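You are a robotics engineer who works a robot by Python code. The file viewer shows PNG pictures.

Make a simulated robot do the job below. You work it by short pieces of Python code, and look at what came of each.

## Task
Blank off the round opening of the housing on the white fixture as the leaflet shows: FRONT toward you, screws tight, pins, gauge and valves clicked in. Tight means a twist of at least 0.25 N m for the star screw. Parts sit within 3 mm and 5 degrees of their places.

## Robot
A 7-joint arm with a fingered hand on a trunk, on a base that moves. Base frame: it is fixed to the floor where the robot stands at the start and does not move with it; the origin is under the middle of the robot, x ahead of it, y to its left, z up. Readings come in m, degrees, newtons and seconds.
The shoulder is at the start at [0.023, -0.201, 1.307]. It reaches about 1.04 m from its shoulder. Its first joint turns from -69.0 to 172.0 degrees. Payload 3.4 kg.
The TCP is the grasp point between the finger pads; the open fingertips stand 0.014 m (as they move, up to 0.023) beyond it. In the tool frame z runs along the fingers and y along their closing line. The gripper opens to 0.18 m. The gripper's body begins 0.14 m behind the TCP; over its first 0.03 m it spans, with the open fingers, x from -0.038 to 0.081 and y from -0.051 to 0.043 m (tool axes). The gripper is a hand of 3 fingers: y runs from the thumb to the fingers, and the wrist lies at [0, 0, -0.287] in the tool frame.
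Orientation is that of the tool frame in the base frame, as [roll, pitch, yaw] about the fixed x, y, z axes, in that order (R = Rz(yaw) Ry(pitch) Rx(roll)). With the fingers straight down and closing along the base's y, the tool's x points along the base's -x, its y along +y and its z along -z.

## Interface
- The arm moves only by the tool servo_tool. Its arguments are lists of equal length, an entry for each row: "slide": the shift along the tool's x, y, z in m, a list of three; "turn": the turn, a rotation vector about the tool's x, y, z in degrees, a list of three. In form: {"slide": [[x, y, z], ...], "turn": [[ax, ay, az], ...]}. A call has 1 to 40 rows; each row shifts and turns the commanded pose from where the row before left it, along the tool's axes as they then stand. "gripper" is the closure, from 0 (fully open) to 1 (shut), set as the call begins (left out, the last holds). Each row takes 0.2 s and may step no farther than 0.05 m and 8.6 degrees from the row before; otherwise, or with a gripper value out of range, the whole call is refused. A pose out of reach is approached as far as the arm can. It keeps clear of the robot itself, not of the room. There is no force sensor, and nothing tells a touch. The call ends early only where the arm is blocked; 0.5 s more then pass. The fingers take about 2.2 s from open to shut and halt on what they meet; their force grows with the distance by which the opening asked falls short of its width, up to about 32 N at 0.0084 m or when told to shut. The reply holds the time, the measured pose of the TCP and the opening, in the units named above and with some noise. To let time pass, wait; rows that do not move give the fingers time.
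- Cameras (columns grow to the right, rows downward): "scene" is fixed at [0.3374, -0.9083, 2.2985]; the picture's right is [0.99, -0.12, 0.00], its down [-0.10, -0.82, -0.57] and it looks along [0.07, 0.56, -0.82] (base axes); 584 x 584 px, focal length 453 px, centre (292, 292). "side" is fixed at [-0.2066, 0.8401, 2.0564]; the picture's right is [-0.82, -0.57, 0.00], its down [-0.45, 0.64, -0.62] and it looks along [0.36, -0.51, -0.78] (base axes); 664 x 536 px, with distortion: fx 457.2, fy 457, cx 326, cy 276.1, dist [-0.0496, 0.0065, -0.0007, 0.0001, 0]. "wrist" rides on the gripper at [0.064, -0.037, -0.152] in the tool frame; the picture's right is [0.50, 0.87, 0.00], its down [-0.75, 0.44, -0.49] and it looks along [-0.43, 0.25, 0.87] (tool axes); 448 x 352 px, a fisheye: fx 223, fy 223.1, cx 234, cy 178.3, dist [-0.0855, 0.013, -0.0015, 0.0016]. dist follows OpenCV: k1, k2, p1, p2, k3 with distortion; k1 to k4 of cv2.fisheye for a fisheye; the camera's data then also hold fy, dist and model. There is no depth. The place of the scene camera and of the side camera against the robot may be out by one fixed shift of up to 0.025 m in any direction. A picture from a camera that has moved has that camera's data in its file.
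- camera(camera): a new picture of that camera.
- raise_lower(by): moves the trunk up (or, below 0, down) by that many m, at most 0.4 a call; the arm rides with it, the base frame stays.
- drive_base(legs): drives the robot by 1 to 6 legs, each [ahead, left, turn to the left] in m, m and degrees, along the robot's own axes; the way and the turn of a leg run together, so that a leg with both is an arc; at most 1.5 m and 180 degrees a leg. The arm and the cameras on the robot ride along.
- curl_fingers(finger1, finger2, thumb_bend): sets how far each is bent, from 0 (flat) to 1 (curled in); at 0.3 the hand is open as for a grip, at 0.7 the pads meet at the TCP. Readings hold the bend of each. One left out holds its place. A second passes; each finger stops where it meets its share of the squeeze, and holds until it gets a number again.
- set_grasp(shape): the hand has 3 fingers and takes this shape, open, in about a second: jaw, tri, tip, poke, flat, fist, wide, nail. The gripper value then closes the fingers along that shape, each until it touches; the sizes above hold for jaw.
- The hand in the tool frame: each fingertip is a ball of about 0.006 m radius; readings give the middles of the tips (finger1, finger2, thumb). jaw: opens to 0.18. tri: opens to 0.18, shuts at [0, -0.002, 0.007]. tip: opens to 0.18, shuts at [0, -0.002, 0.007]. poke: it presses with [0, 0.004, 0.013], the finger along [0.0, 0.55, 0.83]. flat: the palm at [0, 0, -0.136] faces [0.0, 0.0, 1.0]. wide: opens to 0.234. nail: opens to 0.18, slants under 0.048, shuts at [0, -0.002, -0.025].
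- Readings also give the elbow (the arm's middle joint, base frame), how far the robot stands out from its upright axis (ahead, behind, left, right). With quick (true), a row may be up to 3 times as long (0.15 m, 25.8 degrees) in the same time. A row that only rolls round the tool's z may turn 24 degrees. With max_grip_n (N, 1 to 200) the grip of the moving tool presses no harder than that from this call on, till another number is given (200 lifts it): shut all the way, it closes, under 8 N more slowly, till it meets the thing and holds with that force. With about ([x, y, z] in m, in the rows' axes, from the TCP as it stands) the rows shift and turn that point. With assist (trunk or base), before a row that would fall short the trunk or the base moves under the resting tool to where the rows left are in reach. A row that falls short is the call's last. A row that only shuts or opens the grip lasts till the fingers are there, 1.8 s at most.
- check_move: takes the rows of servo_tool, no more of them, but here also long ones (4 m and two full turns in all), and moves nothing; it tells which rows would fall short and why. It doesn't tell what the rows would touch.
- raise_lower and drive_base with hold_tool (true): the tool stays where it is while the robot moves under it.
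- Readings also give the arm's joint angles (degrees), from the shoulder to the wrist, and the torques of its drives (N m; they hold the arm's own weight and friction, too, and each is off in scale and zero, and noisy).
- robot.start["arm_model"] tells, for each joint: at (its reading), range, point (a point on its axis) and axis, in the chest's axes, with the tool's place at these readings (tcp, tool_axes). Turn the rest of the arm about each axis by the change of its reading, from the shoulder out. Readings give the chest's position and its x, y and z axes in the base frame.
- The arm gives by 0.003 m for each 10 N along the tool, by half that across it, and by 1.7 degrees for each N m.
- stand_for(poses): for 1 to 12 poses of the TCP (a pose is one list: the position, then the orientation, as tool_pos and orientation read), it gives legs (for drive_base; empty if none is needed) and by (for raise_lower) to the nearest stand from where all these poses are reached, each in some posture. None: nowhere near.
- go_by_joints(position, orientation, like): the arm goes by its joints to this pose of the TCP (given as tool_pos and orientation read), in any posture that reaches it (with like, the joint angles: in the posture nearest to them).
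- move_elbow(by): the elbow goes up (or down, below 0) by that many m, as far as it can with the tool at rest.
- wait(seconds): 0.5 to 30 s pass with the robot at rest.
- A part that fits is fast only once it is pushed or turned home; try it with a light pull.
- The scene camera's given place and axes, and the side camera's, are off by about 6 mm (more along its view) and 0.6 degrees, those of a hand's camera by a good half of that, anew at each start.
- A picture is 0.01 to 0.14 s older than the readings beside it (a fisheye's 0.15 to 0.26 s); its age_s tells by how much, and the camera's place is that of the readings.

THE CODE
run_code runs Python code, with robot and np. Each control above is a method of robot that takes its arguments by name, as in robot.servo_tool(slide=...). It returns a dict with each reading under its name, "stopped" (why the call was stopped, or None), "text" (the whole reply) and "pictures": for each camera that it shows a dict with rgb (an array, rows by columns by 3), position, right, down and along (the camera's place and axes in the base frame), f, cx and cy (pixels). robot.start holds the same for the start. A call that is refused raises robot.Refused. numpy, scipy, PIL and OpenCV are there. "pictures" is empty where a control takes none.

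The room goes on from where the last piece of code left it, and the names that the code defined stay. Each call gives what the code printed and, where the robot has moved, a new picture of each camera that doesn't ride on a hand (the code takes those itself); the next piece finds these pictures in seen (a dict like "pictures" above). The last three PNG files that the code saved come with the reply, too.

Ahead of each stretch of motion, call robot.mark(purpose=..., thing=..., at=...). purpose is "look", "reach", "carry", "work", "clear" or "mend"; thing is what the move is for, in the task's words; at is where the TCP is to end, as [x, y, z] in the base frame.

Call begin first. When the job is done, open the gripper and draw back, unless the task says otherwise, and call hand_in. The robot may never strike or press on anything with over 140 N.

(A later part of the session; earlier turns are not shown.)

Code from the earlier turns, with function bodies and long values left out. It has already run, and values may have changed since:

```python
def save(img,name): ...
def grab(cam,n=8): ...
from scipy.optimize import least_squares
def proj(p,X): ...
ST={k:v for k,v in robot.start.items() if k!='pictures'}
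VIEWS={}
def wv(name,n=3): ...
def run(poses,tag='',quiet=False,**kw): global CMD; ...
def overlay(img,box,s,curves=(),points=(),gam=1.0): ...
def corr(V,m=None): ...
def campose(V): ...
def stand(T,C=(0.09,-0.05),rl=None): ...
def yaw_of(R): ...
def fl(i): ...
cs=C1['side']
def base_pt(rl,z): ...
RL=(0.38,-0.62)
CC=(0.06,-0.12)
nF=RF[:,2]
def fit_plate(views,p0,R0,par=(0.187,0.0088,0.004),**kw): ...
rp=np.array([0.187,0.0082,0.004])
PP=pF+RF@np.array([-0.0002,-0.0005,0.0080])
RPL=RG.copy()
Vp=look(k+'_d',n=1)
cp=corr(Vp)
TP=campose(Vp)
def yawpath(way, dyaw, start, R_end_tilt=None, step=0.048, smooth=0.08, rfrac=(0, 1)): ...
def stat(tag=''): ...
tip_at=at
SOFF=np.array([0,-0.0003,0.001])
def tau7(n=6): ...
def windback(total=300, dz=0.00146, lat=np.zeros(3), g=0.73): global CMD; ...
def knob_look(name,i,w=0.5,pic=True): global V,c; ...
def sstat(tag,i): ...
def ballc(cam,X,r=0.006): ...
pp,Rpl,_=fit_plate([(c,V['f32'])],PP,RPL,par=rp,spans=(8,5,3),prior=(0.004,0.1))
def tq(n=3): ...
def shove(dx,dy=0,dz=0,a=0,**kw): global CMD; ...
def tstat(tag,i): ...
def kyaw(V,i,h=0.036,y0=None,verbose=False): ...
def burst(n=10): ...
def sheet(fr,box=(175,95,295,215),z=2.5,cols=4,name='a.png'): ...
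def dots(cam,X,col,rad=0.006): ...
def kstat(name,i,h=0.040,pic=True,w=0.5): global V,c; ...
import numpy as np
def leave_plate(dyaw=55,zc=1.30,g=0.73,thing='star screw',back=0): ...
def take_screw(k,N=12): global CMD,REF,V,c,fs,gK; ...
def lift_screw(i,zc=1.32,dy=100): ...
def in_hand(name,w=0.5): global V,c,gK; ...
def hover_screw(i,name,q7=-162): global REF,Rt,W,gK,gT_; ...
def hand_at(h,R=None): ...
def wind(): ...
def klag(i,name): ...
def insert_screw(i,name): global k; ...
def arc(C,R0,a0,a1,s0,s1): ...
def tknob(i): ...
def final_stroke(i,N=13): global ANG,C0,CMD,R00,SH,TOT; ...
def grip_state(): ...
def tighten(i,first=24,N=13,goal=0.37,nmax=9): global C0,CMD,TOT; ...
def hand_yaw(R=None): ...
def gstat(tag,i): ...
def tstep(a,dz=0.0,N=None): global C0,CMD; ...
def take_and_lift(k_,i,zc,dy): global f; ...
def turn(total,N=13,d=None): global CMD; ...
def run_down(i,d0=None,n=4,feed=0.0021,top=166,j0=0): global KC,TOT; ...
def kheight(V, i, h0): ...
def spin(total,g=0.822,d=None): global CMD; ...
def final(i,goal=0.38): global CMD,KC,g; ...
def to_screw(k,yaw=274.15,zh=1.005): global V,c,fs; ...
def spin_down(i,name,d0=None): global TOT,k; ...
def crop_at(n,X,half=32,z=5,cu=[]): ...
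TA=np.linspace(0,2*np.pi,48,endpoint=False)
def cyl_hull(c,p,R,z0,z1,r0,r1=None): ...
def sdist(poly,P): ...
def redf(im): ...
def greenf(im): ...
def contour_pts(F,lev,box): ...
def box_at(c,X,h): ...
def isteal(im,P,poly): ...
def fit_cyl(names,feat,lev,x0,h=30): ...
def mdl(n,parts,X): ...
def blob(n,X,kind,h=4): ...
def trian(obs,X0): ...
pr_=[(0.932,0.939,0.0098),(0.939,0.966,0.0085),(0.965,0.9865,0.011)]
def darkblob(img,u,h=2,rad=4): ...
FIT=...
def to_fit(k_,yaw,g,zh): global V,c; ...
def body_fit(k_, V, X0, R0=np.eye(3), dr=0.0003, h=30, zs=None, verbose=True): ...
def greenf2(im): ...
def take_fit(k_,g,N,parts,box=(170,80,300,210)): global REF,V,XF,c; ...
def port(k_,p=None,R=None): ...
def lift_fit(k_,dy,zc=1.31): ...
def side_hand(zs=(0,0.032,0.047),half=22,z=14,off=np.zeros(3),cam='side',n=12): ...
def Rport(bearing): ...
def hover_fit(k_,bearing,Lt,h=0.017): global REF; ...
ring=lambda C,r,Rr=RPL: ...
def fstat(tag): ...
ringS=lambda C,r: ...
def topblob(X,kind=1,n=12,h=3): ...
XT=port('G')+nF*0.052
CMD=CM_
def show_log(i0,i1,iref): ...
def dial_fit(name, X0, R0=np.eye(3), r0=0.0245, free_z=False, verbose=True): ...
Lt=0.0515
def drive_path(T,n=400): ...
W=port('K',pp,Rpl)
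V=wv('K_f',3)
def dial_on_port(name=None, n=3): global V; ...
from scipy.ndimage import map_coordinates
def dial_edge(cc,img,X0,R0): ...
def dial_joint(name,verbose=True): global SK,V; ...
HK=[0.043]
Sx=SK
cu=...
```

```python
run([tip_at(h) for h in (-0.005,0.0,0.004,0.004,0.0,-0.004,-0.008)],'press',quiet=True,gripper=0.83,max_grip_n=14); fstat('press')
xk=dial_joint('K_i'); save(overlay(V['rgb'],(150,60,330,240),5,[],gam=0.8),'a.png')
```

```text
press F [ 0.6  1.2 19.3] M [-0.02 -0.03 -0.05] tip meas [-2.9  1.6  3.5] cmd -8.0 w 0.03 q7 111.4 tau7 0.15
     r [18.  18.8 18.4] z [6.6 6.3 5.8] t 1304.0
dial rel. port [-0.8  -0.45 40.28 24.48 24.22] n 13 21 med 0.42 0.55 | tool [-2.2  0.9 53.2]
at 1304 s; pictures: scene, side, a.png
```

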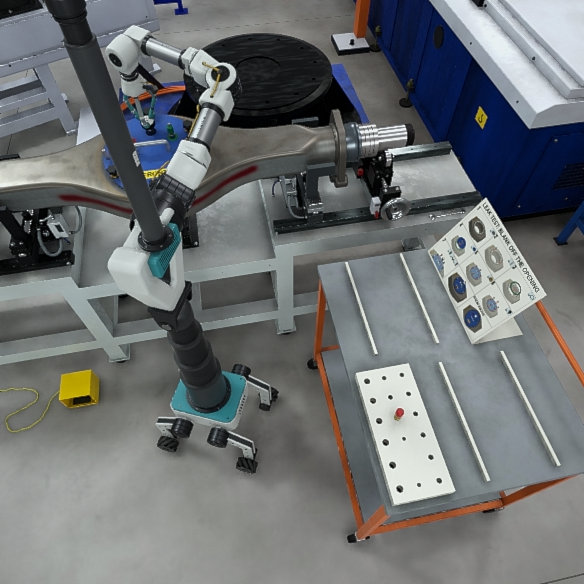

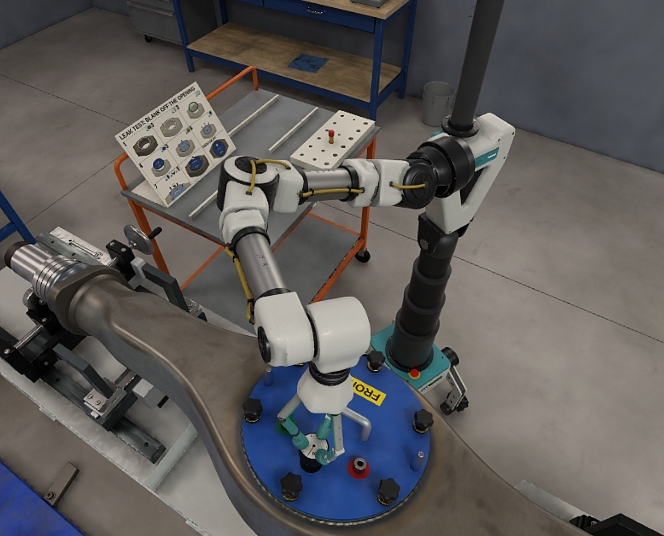

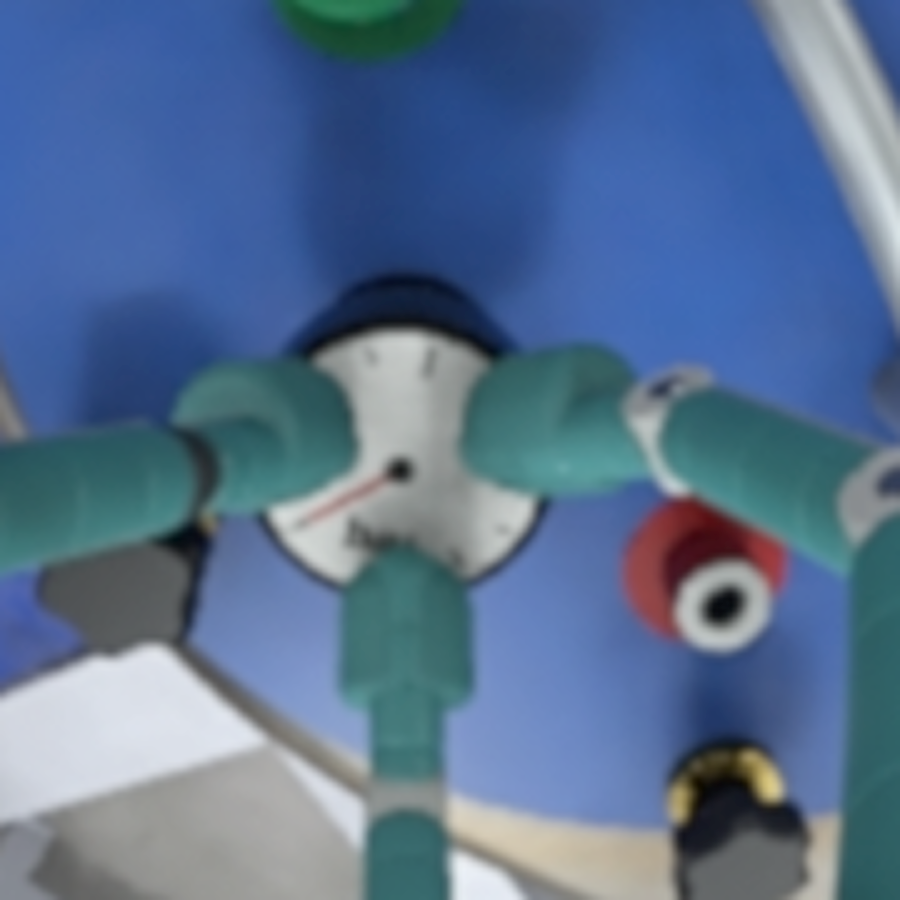

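```python
run([tip_at(h) for h in (-0.011,-0.0135,-0.0135)],'press',quiet=True); fstat('press')
xk=dial_joint('K_j'); save(overlay(V['rgb'],(150,60,330,240),5,[],gam=0.8),'a.png')
def hub(name):
    import io,contextlib
    Vv=VIEWS[name]; cc=corr(Vv)
    with contextlib.redirect_stdout(io.StringIO()): pp_,Rp_,_=fit_plate([(cc,Vv['f32'])],PP,RPL,par=rp,spans=(8,5,3),prior=(0.004,0.1))
    Wk=port('K',pp_,Rp_); u=darkblob(Vv['f32'],proj(cc,(Wk+nF*0.041)[None])[0],h=4,rad=4)
    s=least_squares(lambda x:proj(cc,(Wk+nF*x[0])[None])[0]-u,[0.04],x_scale=0.001); return round(s.x[0]*1e3,1),s.fun.round(2)
for n_ in ('K_g','K_h','K_i','K_j'): print(n_,hub(n_))
print(darkblob(SK['f32'],[313.8,444.6],h=2,rad=2))
```

```text
press F [ 1.3  2.6 30.6] M [-0.01 -0.04 -0.01] tip meas [-2.4  0.6  4.4] cmd -13.5 w 0.0303 q7 111.0 tau7 0.19
     r [21.1 21.8 20.2] z [7.2 6.7 7.3] t 1304.9
dial rel. port [-1.   -0.44 39.72 24.53 24.18] n 19 27 med 0.34 0.41 | tool [-3.   0.8 54.6]
K_g (np.float64(44.3), array([-1.02, -0.03]))
K_h (np.float64(38.1), array([-1.54, -0.03]))
K_i (np.float64(39.0), array([-0.6 , -0.03]))
K_j (np.float64(38.2), array([-0.99, -0.06]))
[313.5212 445.5059]
at 1305 s; pictures: scene, side, a.png
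```

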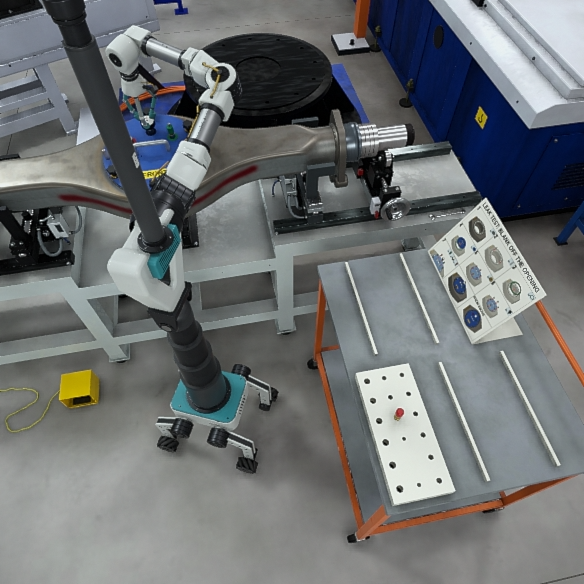

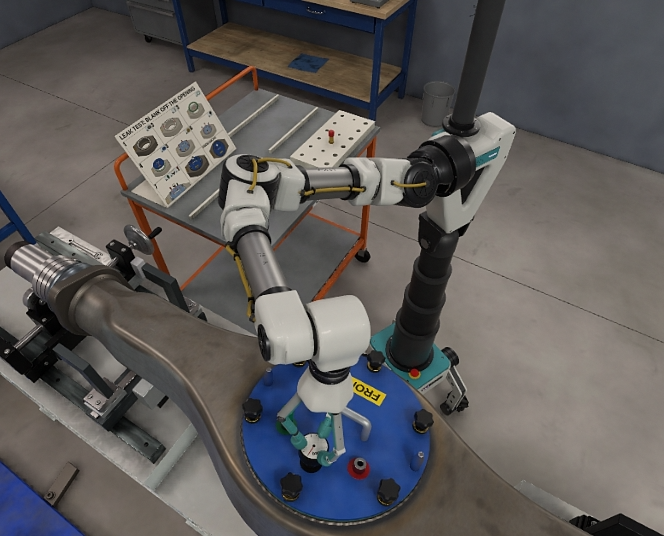

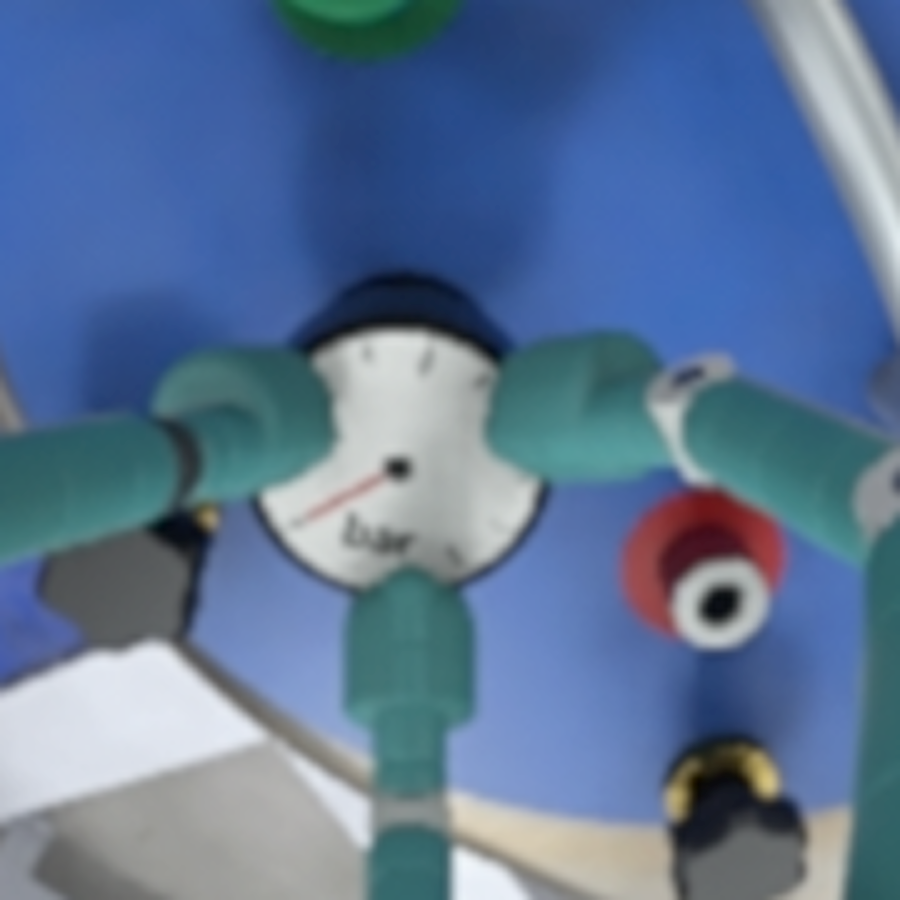

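```python
run([tip_at(h) for h in (-0.003,0.006)],'ease',quiet=True); fstat('ease')
gT_=np.array([0,0,Lt]); hh=0.018-Lt
run([tip_at(h) for h in (0.007,0.007,0.0,-0.018,hh)],'down',quiet=True,gripper=0.63,max_grip_n=200); REF=dict(ST); fstat('down')
xk=dial_joint('K_k'); print(hub('K_k'),darkblob(SK['f32'],[313.8,444.6],h=2,rad=2)); save(overlay(V['rgb'],(130,70,350,290),4,[],gam=0.8),'a.png')
```

```text
ease F [2.2 0.8 4.4] M [0.04 0.04 0.  ] tip meas [-1.2 -0.4  5.4] cmd 6.0 w 0.0311 q7 111.5 tau7 0.2
     r [26.4 26.2 23.8] z [9.2 7.9 7.9] t 1305.9
down F [0. 0. 0.] M [0. 0. 0.] tip meas [ -2.1   0.3 -35.2] cmd -33.5 w 0.0658 q7 112.1 tau7 0.26
     r [38.7 39.2 39. ] z [7.  6.9 6.7] t 1308.3
dial rel. port [-0.71 -0.2  40.4  24.55 24.21] n 52 59 med 0.22 0.38 | tool [-1.2 -0.1 16.5]
(np.float64(39.5), array([-0.99, -0.02])) [313.534  445.4918]
at 1308 s; pictures: scene, side, a.png
```

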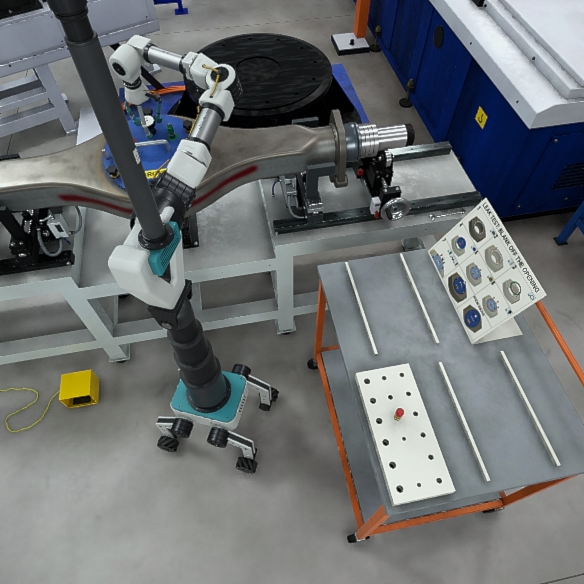

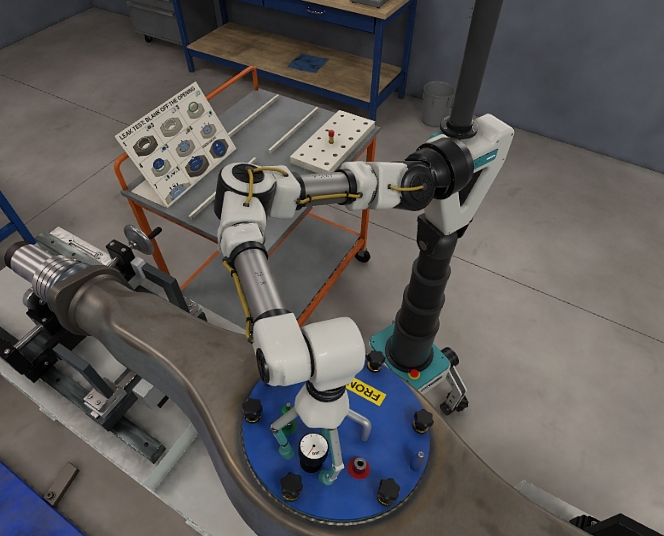

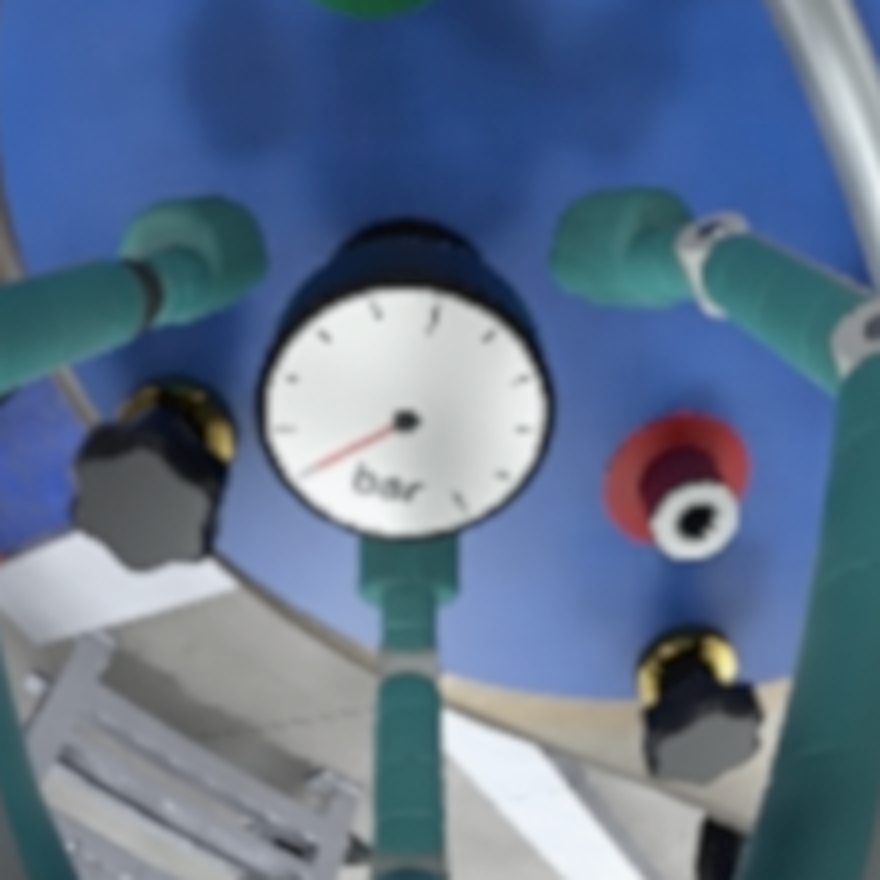

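```python
run([tip_at(hh)]*3,'close',quiet=True,gripper=0.79,max_grip_n=10); f=fstat('close')
h=hh
for i in range(4):
    if f[2]<-4.0: break
    h+=0.004; run([tip_at(h)],'pull',quiet=True); f=fstat('pull')
xk=dial_joint('K_l'); print(hub('K_l'),darkblob(SK['f32'],[313.8,444.6],h=2,rad=2)); save(overlay(V['rgb'],(130,70,350,290),4,[],gam=0.8),'a.png')
```

```text
close F [ 1.5 -1.6 -2.2] M [-0.01 -0.   -0.06] tip meas [ -1.2  -0.3 -35.6] cmd -33.5 w 0.0381 q7 112.3 tau7 0.2
     r [23.4 20.9 24. ] z [6.5 6.  7.4] t 1310.2
pull F [ 0.6 -1.5 -7.5] M [-0.07  0.   -0.07] tip meas [  0.1   0.  -32.3] cmd -29.5 w 0.038 q7 112.3 tau7 0.19
     r [25.2 23.  26.4] z [6.9 7.3 7.1] t 1311.0
dial rel. port [-0.65 -0.42 40.09 24.6  24.12] n 51 55 med 0.25 0.53 | tool [-0.2 -0.3 16.4]
(np.float64(38.9), array([-0.6, -0. ])) [313.533  445.4923]
at 1311 s; pictures: scene, side, a.png
```

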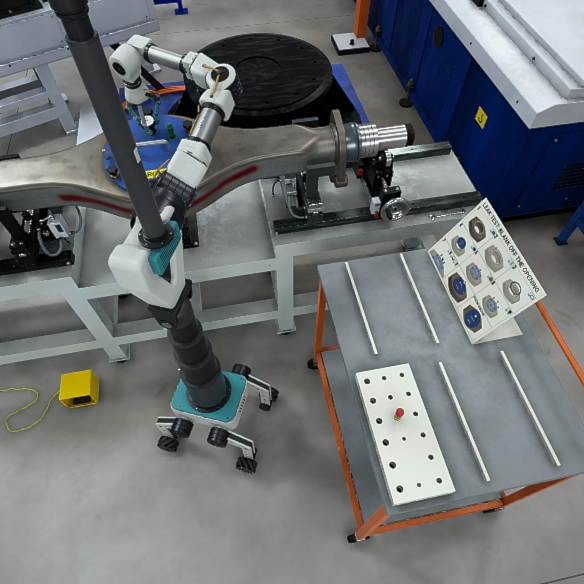

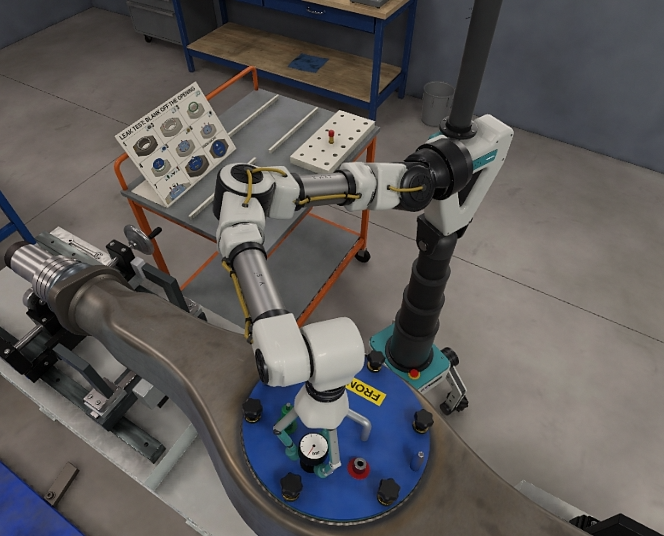

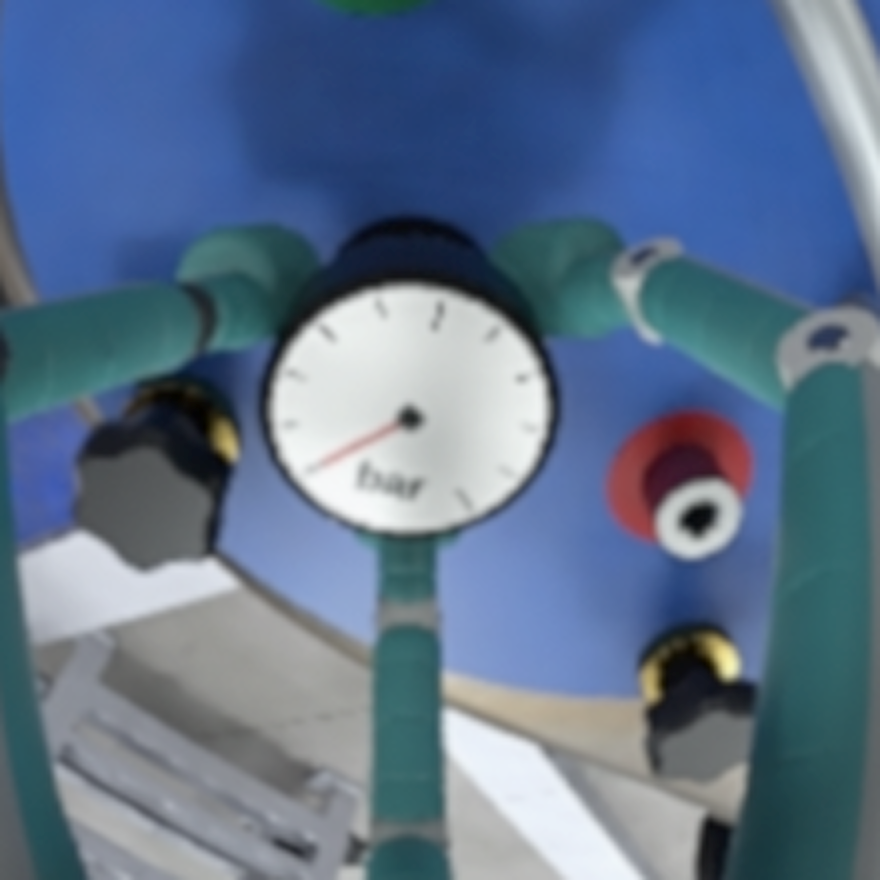

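```python
p,R=tip_at(hh); top=base_pt(RL,1.31); robot.mark(purpose='clear',thing='gauge',at=list(map(float,top)))
ps=[(p,R),(p,R),(p+nF*0.004,R),(p+nF*0.022,R),(p+nF*0.055,R)]
ps+=yawpath([p+nF*0.085,top],0,ps[-1],None,smooth=0.04)
run(ps,'off',quiet=True,gripper=0.63,max_grip_n=200); print(ST['tool_pos'],ST['joint angles'],ST['grip_width'])
Sx=grab('side',12); print(darkblob(Sx['f32'],[313.8,444.6],h=2,rad=2),topblob(XT))
save(overlay(Sx['rgb'],(258,385,378,490),7,[],gam=0.7),'b.png')
hT=stand(FIT['R']['T'],C=CC)[2]; hP=stand(port('R')+nF*0.08+np.array([0,-0.025,0]),C=CC)[2]; yR=yaw_of(Rport(252)); print(hT,hP,yR)
```

```text
[-0.0793, 0.6088, 1.3066] [7.6, 111.8, -3.1, 76.5, -70.4, 99.3, 110.2] 0.0663
[313.5323 445.4922] (0.7, array([288.  , 404.11]))
29.52883837171678 162.02167407680494 15.908835163161198
at 1314 s; pictures: scene, side, b.png
```

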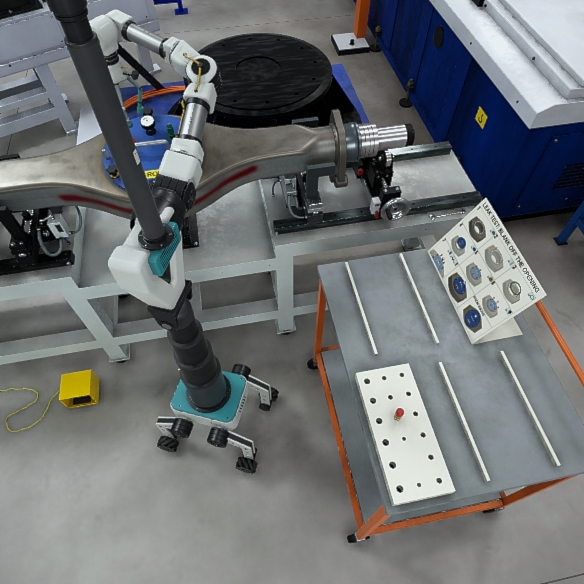

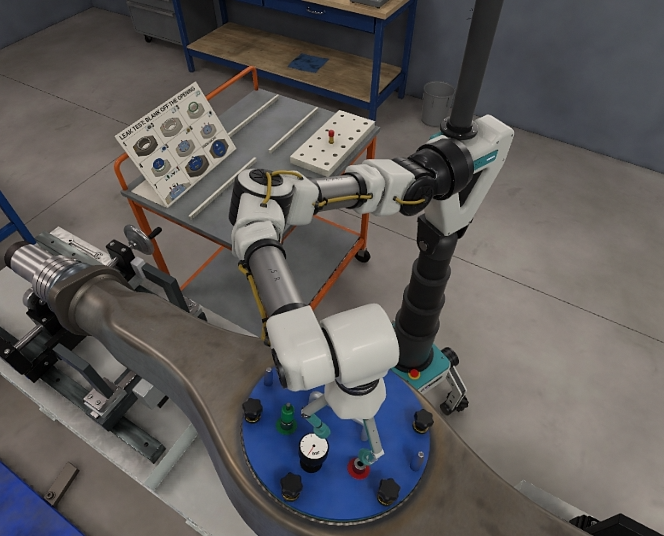

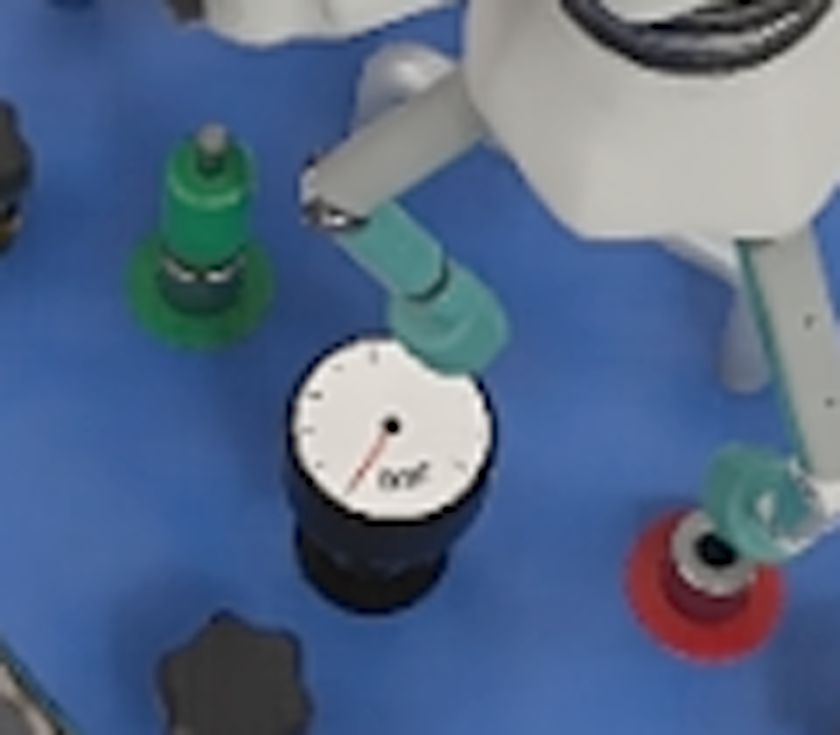

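```python
to_fit('R',yR-hP+hT,0.77,1.025)
XF=body_fit('R',V,np.r_[FIT['R']['T'][:2],0])
save(overlay(V['rgb'],(170,80,300,210),6,mdl('R_a',pr_,XF),gam=0.8),'a.png')
```

```text
[drive] t=1319.5 stop=None pos=[0.7091, -0.4827, 1.3075] ori=[-179.9, 0.2, 174.8] w=0.0663 base=[0.0735, -0.1269, 29.0]
    q=[7.7, 111.8, -3.1, 76.5, -70.4, 99.3, 110.2] tau=[6.79, 19.3, 6.82, -2.12, 0.45, 0.11, 0.16] chestz=1.3855
    tips=[[0.0339, 0.0202, 0.0073], [-0.0346, 0.0203, 0.0074], [0.0, -0.0402, 0.0073]] bend=[0.55, 0.55, 0.55]
dy 68.6 q [  5.  96. -24.  82. -81.  72.  45.] margin 18.5
hand [ 0.7105 -0.4821  1.0244] [17.2, 95.3, -33.9, 83.9, -83.2, 74.2, 46.3] elbow [0.3947, -0.6229, 1.4144]
body d [ 0.11 -1.26] n 86 med px 0.55
at 1324 s; pictures: scene, side, a.png
```

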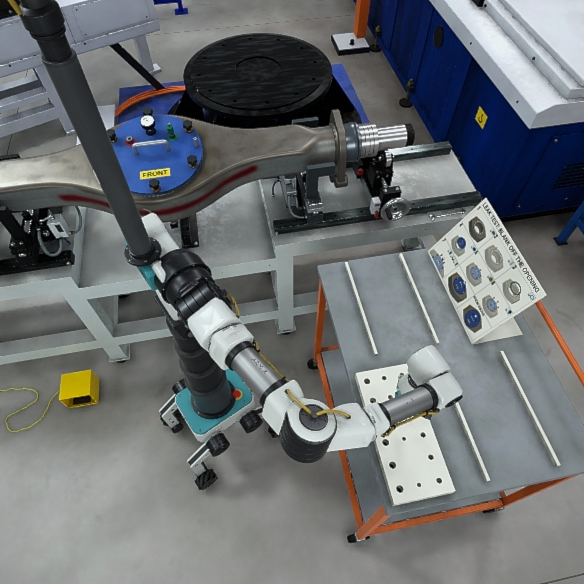

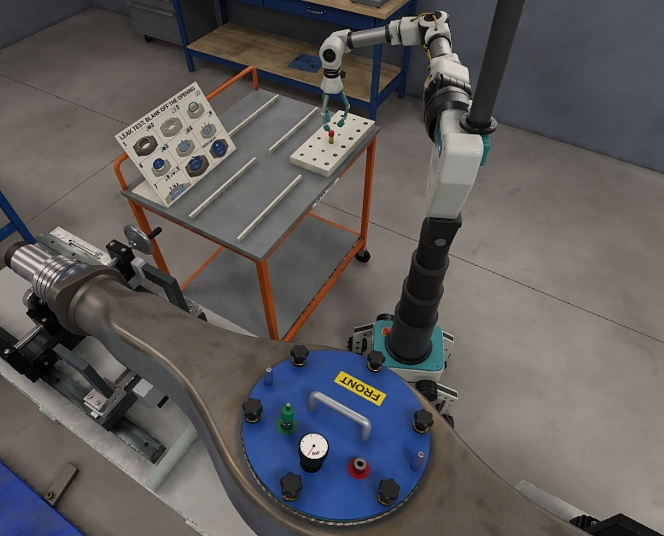

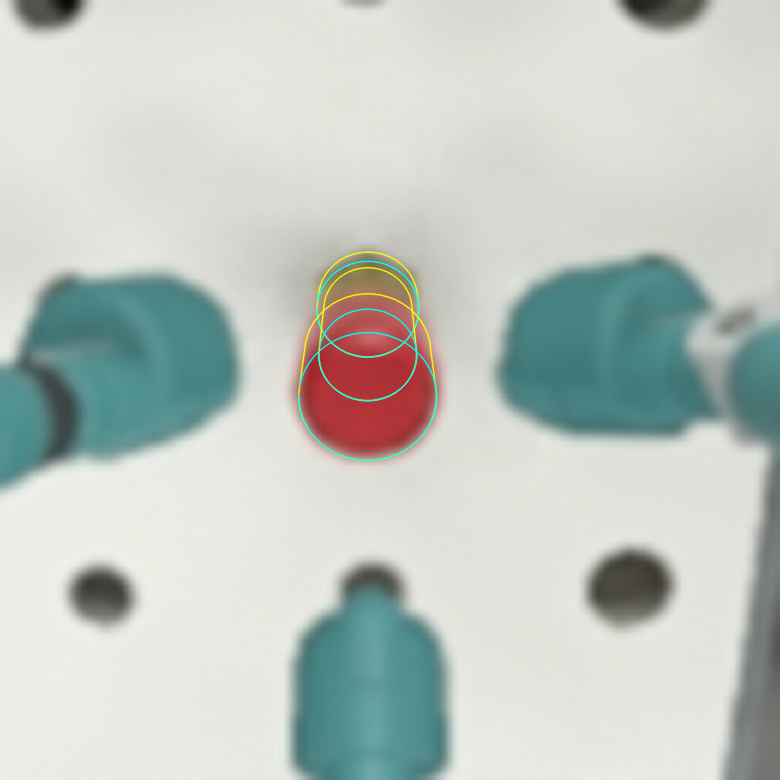

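```python
take_fit('R',0.92,10,pr_)
XF2=body_fit('R',V,XF); print('in hand',((np.r_[XF2[:2],CMD[0][2]]-CMD[0])@CMD[1]*1e3).round(1))
```

```text
body d [ 0.11 -1.26] n 86 med px 0.55
body d [0.31 1.42] n 108 med px 0.61
offset [-0.6  0.5 -0.5]
0.02 [0.0152 0.0174 0.0148] [ 0.26  0.04 -1.44 -0.02 -0.03 -0.03]
0.02 [[0.0132, 0.0075, 0.0062], [-0.015, 0.0088, 0.0076], [0.0004, -0.0148, 0.0072]] [ 0.18 -0.   -1.47 -0.02 -0.03 -0.03] [ 0.7099 -0.4785  0.9799]
body d [-1.42  0.58] n 74 med px 0.43
in hand [-0.5  0.3 -0. ]
at 1327 s; pictures: scene, side, a.png
```

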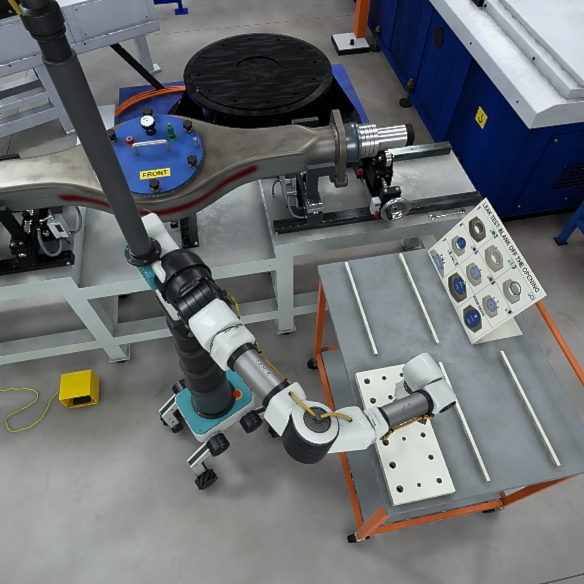

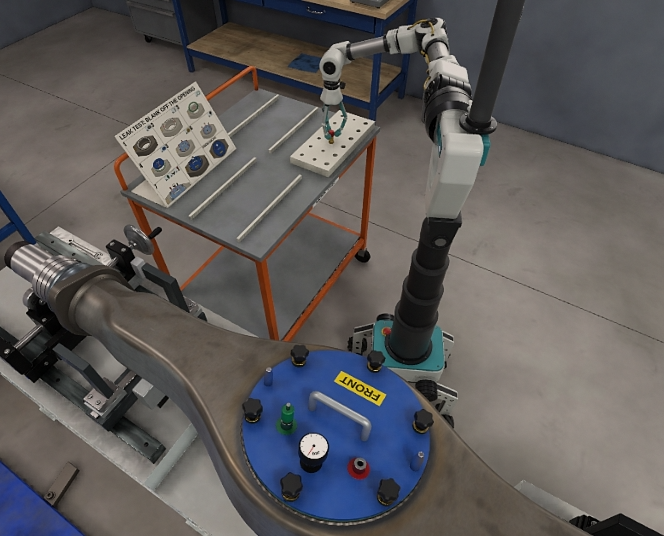

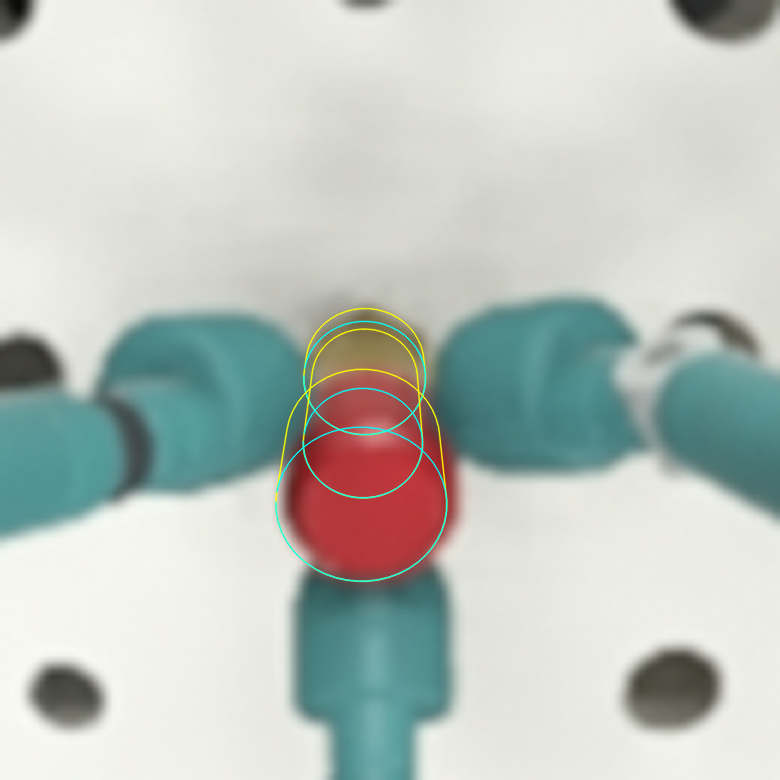

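```python
Lt=0.9799-0.932+0.015
lift_fit('R',0,zc=1.352)
V=wv('R_d',3); save(overlay(V['rgb'],(170,80,300,210),6,[],gam=0.8),'c.png')
if ST['grip_width']>0.0175:
    hover_fit('R',252,Lt)
    W=port('R',pp,Rpl); Rt=Rport(252); gT_=np.array([0,0,Lt]); stat('hover')
    p,R=TP; Rv=R@np.diag([1,-1,-1]); X0=p+R[:,2]*0.9799
    XR=body_fit('R',Vp,X0,R0=Rv); print('cap in hand',((XR-X0)@R*1e3).round(1))
    cu=[(proj(cp,W+np.c_[r_*np.cos(TA),r_*np.sin(TA),0*TA]@Rpl.T),(255,255,0)) for r_ in (0.005,0.0105)]
    cu+=[(np.vstack([h_,h_[:1]]),(0,255,255)) for h_ in [cyl_hull(cp,XR,Rv,z0,z1,r_) for z0,z1,r_ in pr_]]
    save(overlay(Vp['rgb'],(170,60,300,200),6,cu,gam=0.8),'a.png')
    a,b=side_hand(zs=(0,Lt-0.015,Lt),half=26,z=13,off=SOFF); save(np.hstack([a,b]),'b.png')
```

```text
11 [0.7068, -0.483, 1.353] [5.2, 114.5, 1.9, 72.8, -68.7, 103.4, 40.2] 0.0199 [0.0152 0.0174 0.0148]
[drive] t=1337.0 stop=None pos=[-0.1163, 0.5692, 1.3529] ori=[-179.9, 0.3, 17.1] w=0.0196 base=[0.0621, -0.1308, 162.6]
    q=[5.6, 114.3, 1.8, 72.9, -68.8, 103.4, 40.3] tau=[7.19, 19.23, 6.94, -2.24, 0.49, 0.01, 0.23] chestz=1.3877
    tips=[[0.013, 0.0062, 0.0068], [-0.0127, 0.0078, 0.0074], [0.0004, -0.0148, 0.0072]] bend=[0.66, 0.66, 0.65]
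2 q [ 19. 111. -15.  85. -81.  90.  46.] margin 18.6
[22.3, 108.5, -13.7, 86.7, -84.6, 93.5, 47.2]
fit [-0.0253  0.5667  1.1708] [  0.05 -12.7   94.18] par [0.187  0.0082 0.004 ] n [69] med px 0.07 sd [0.27 0.25 0.18] [0.11 0.09 0.1 ] [0. 0. 0.]
d plate [ 0.6 -0.7  1.6] [-0.   -0.06  0.  ]
hover F [0. 0. 0.] M [0. 0. 0.] tip meas [ 1.1 -0.2 15.8] cmd 14.9 w 0.0196 q7 47.2 tau7 0.2
body d [-0.32  1.78] n 31 med px 0.25
cap in hand [-0.3 -1.8  0. ]
at 1339 s; pictures: scene, side, c.png, a.png, b.png
```

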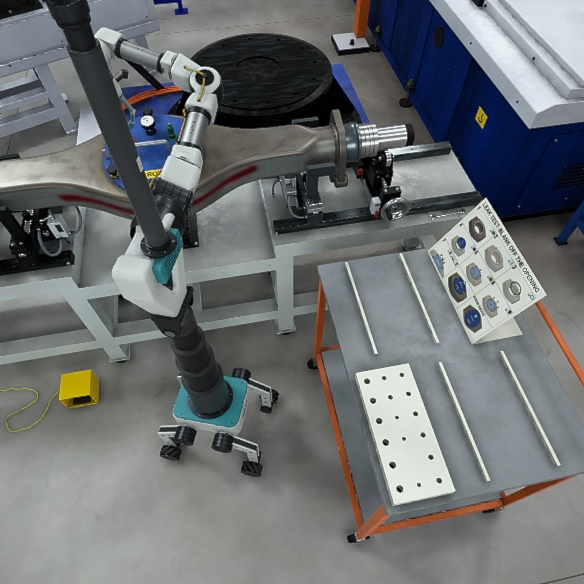

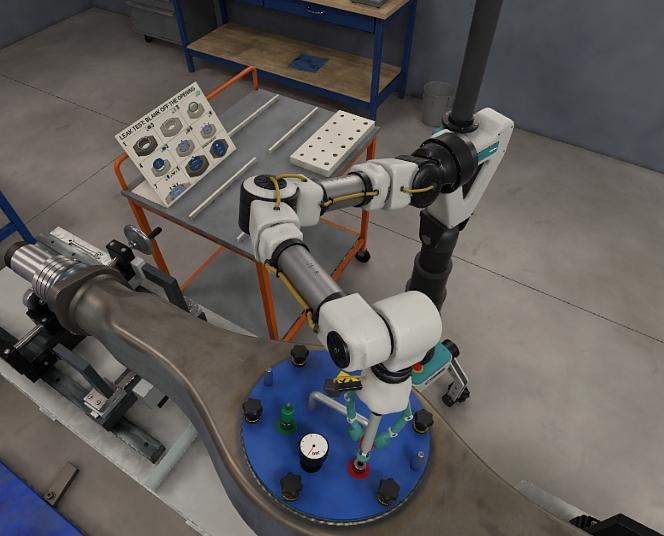

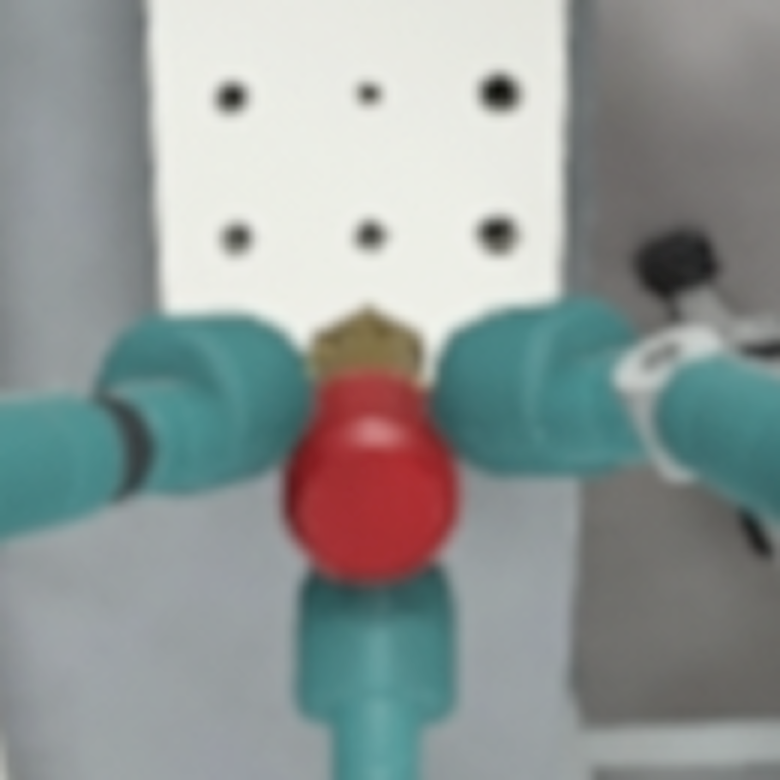

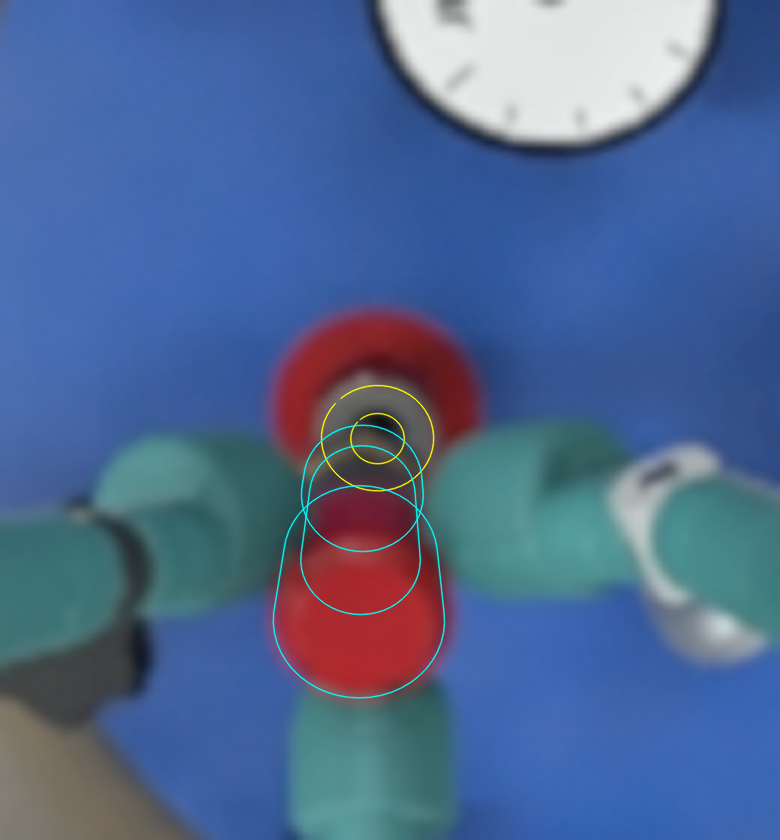

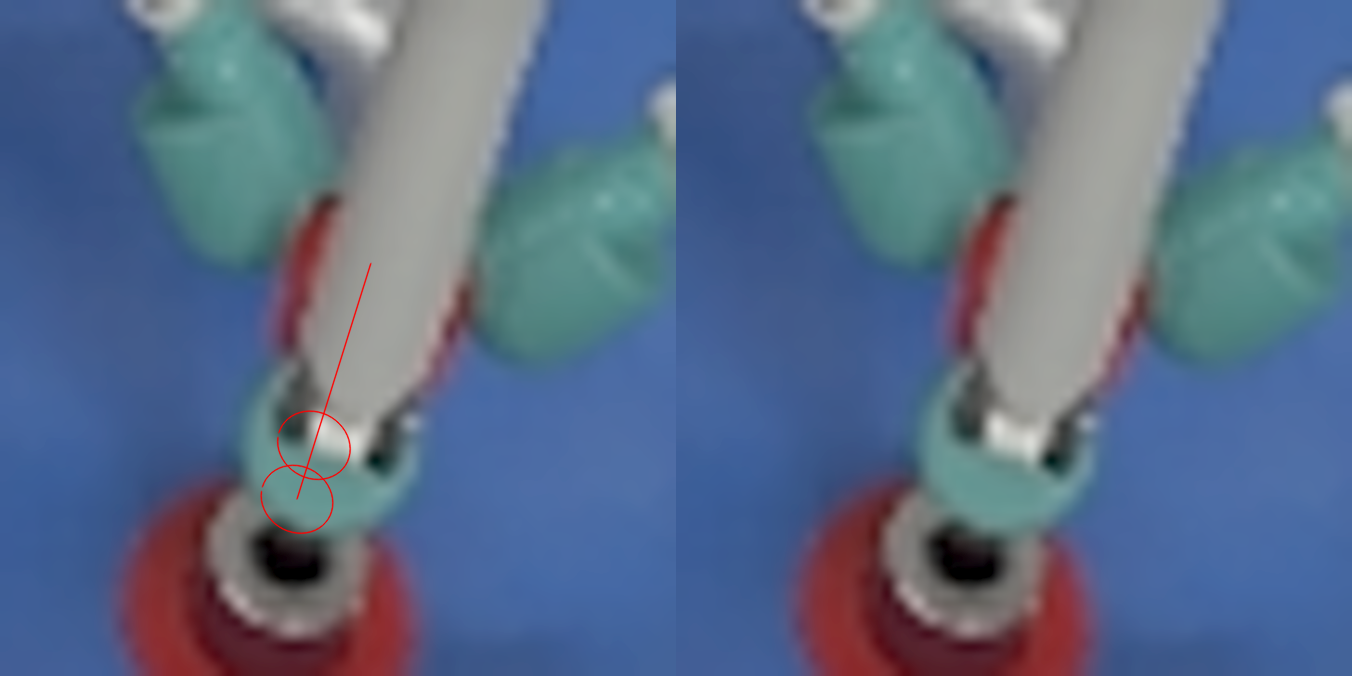

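```python
gT_=np.array([-0.0002,-0.0010,Lt])
run([tip_at(h) for h in (0.007,0.002,-0.002,-0.005)],'in',quiet=True); f=fstat('in')
if f[2]<7:
    robot.mark(purpose='work',thing='red valve',at=list(map(float,tip_at(-0.012)[0])))
    run([tip_at(h) for h in (-0.008,-0.011)],'press',quiet=True); f=fstat('press')
V=wv('R_f',4); c=corr(V); p,R=campose(V)
cu=[(np.vstack([h_,h_[:1]]),(0,255,255)) for h_ in [cyl_hull(c,W-nF*0.932,RPL,z0,z1,r_) for z0,z1,r_ in pr_]]
save(np.hstack([overlay(V['rgb'],(190,70,280,200),7,cu,gam=0.7),overlay(V['rgb'],(190,70,280,200),7,[],gam=0.7)]),'a.png')
```

```text
in F [-0.4 -0.4  3.4] M [ 0.03 -0.    0.02] tip meas [-1.9  1.9 -2.1] cmd -5.0 w 0.0182 q7 48.4 tau7 0.23
     r [12.9 13.2 14.8] z [6.1 5.8 6.1] t 1340.3
press F [-0.7 -0.3  4.9] M [-0.03 -0.02 -0.04] tip meas [-2.2  0.3 -7.5] cmd -11.0 w 0.0182 q7 48.1 tau7 0.15
     r [11.  13.2 12.9] z [6.1 5.8 5.6] t 1340.9
at 1341 s; pictures: scene, side, a.png
```

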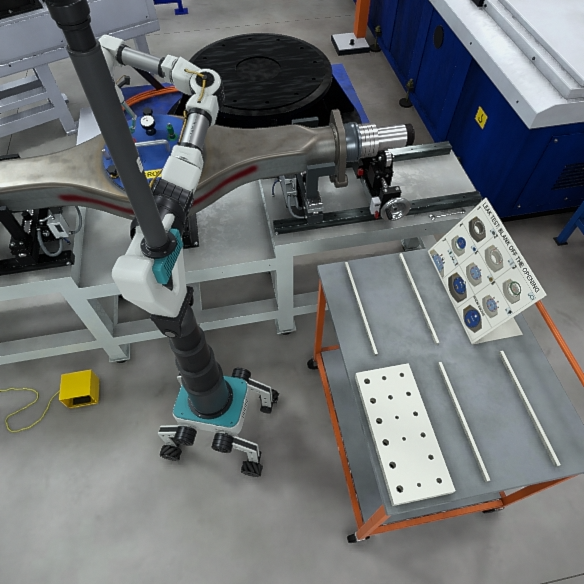

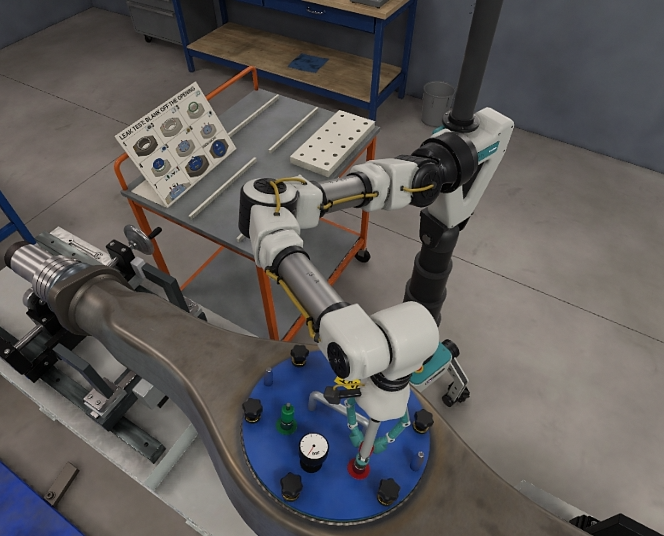

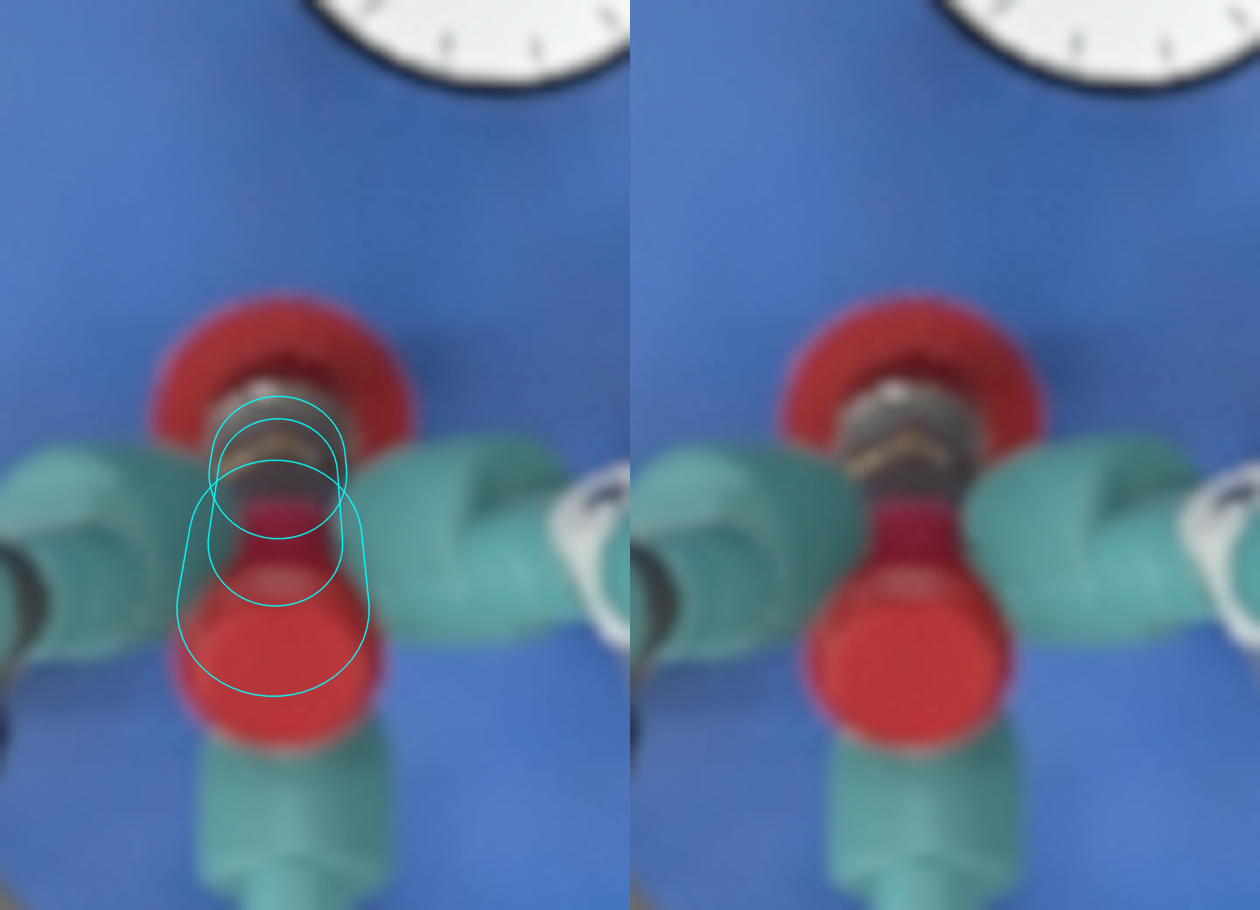

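```python
import io,contextlib
def cap_h(name,show=True):
    global V
    V=wv(name,4); cc=corr(V); p,R=campose(V)
    with contextlib.redirect_stdout(io.StringIO()): pp_,Rp_,_=fit_plate([(cc,V['f32'])],PP,RPL,par=rp,spans=(8,5,3),prior=(0.004,0.1))
    Wk=port('R',pp_,Rp_); cu=[]
    for dh,col in ((0,(0,255,255)),(0.005,(255,255,0)),(0.010,(255,255,255))):
        cu.append((proj(cc,Wk+nF*(0.0545+dh)+np.c_[0.0112*np.cos(TA),0.0112*np.sin(TA),0*TA]@RPL.T),col))
    print('tool',((p-Wk)@RPL*1e3).round(1))
    if show: save(np.hstack([overlay(V['rgb'],(190,70,280,200),7,cu,gam=0.7),overlay(V['rgb'],(190,70,280,200),7,[],gam=0.7)]),'a.png')
    return Wk
run([tip_at(h) for h in (-0.005,0.001,0.005)],'slide',quiet=True); fstat('slide'); cap_h('R_g')
```

```text
slide F [-0.1  0.2 -0.7] M [-0.04 -0.04 -0.05] tip meas [-2.  -0.2  6. ] cmd 5.0 w 0.0183 q7 48.3 tau7 0.14
     r [11.  13.5 12.9] z [6.1 7.  5.6] t 1341.9
tool [-1.5 -0.1 65.8]
at 1342 s; pictures: scene, side, a.png
```

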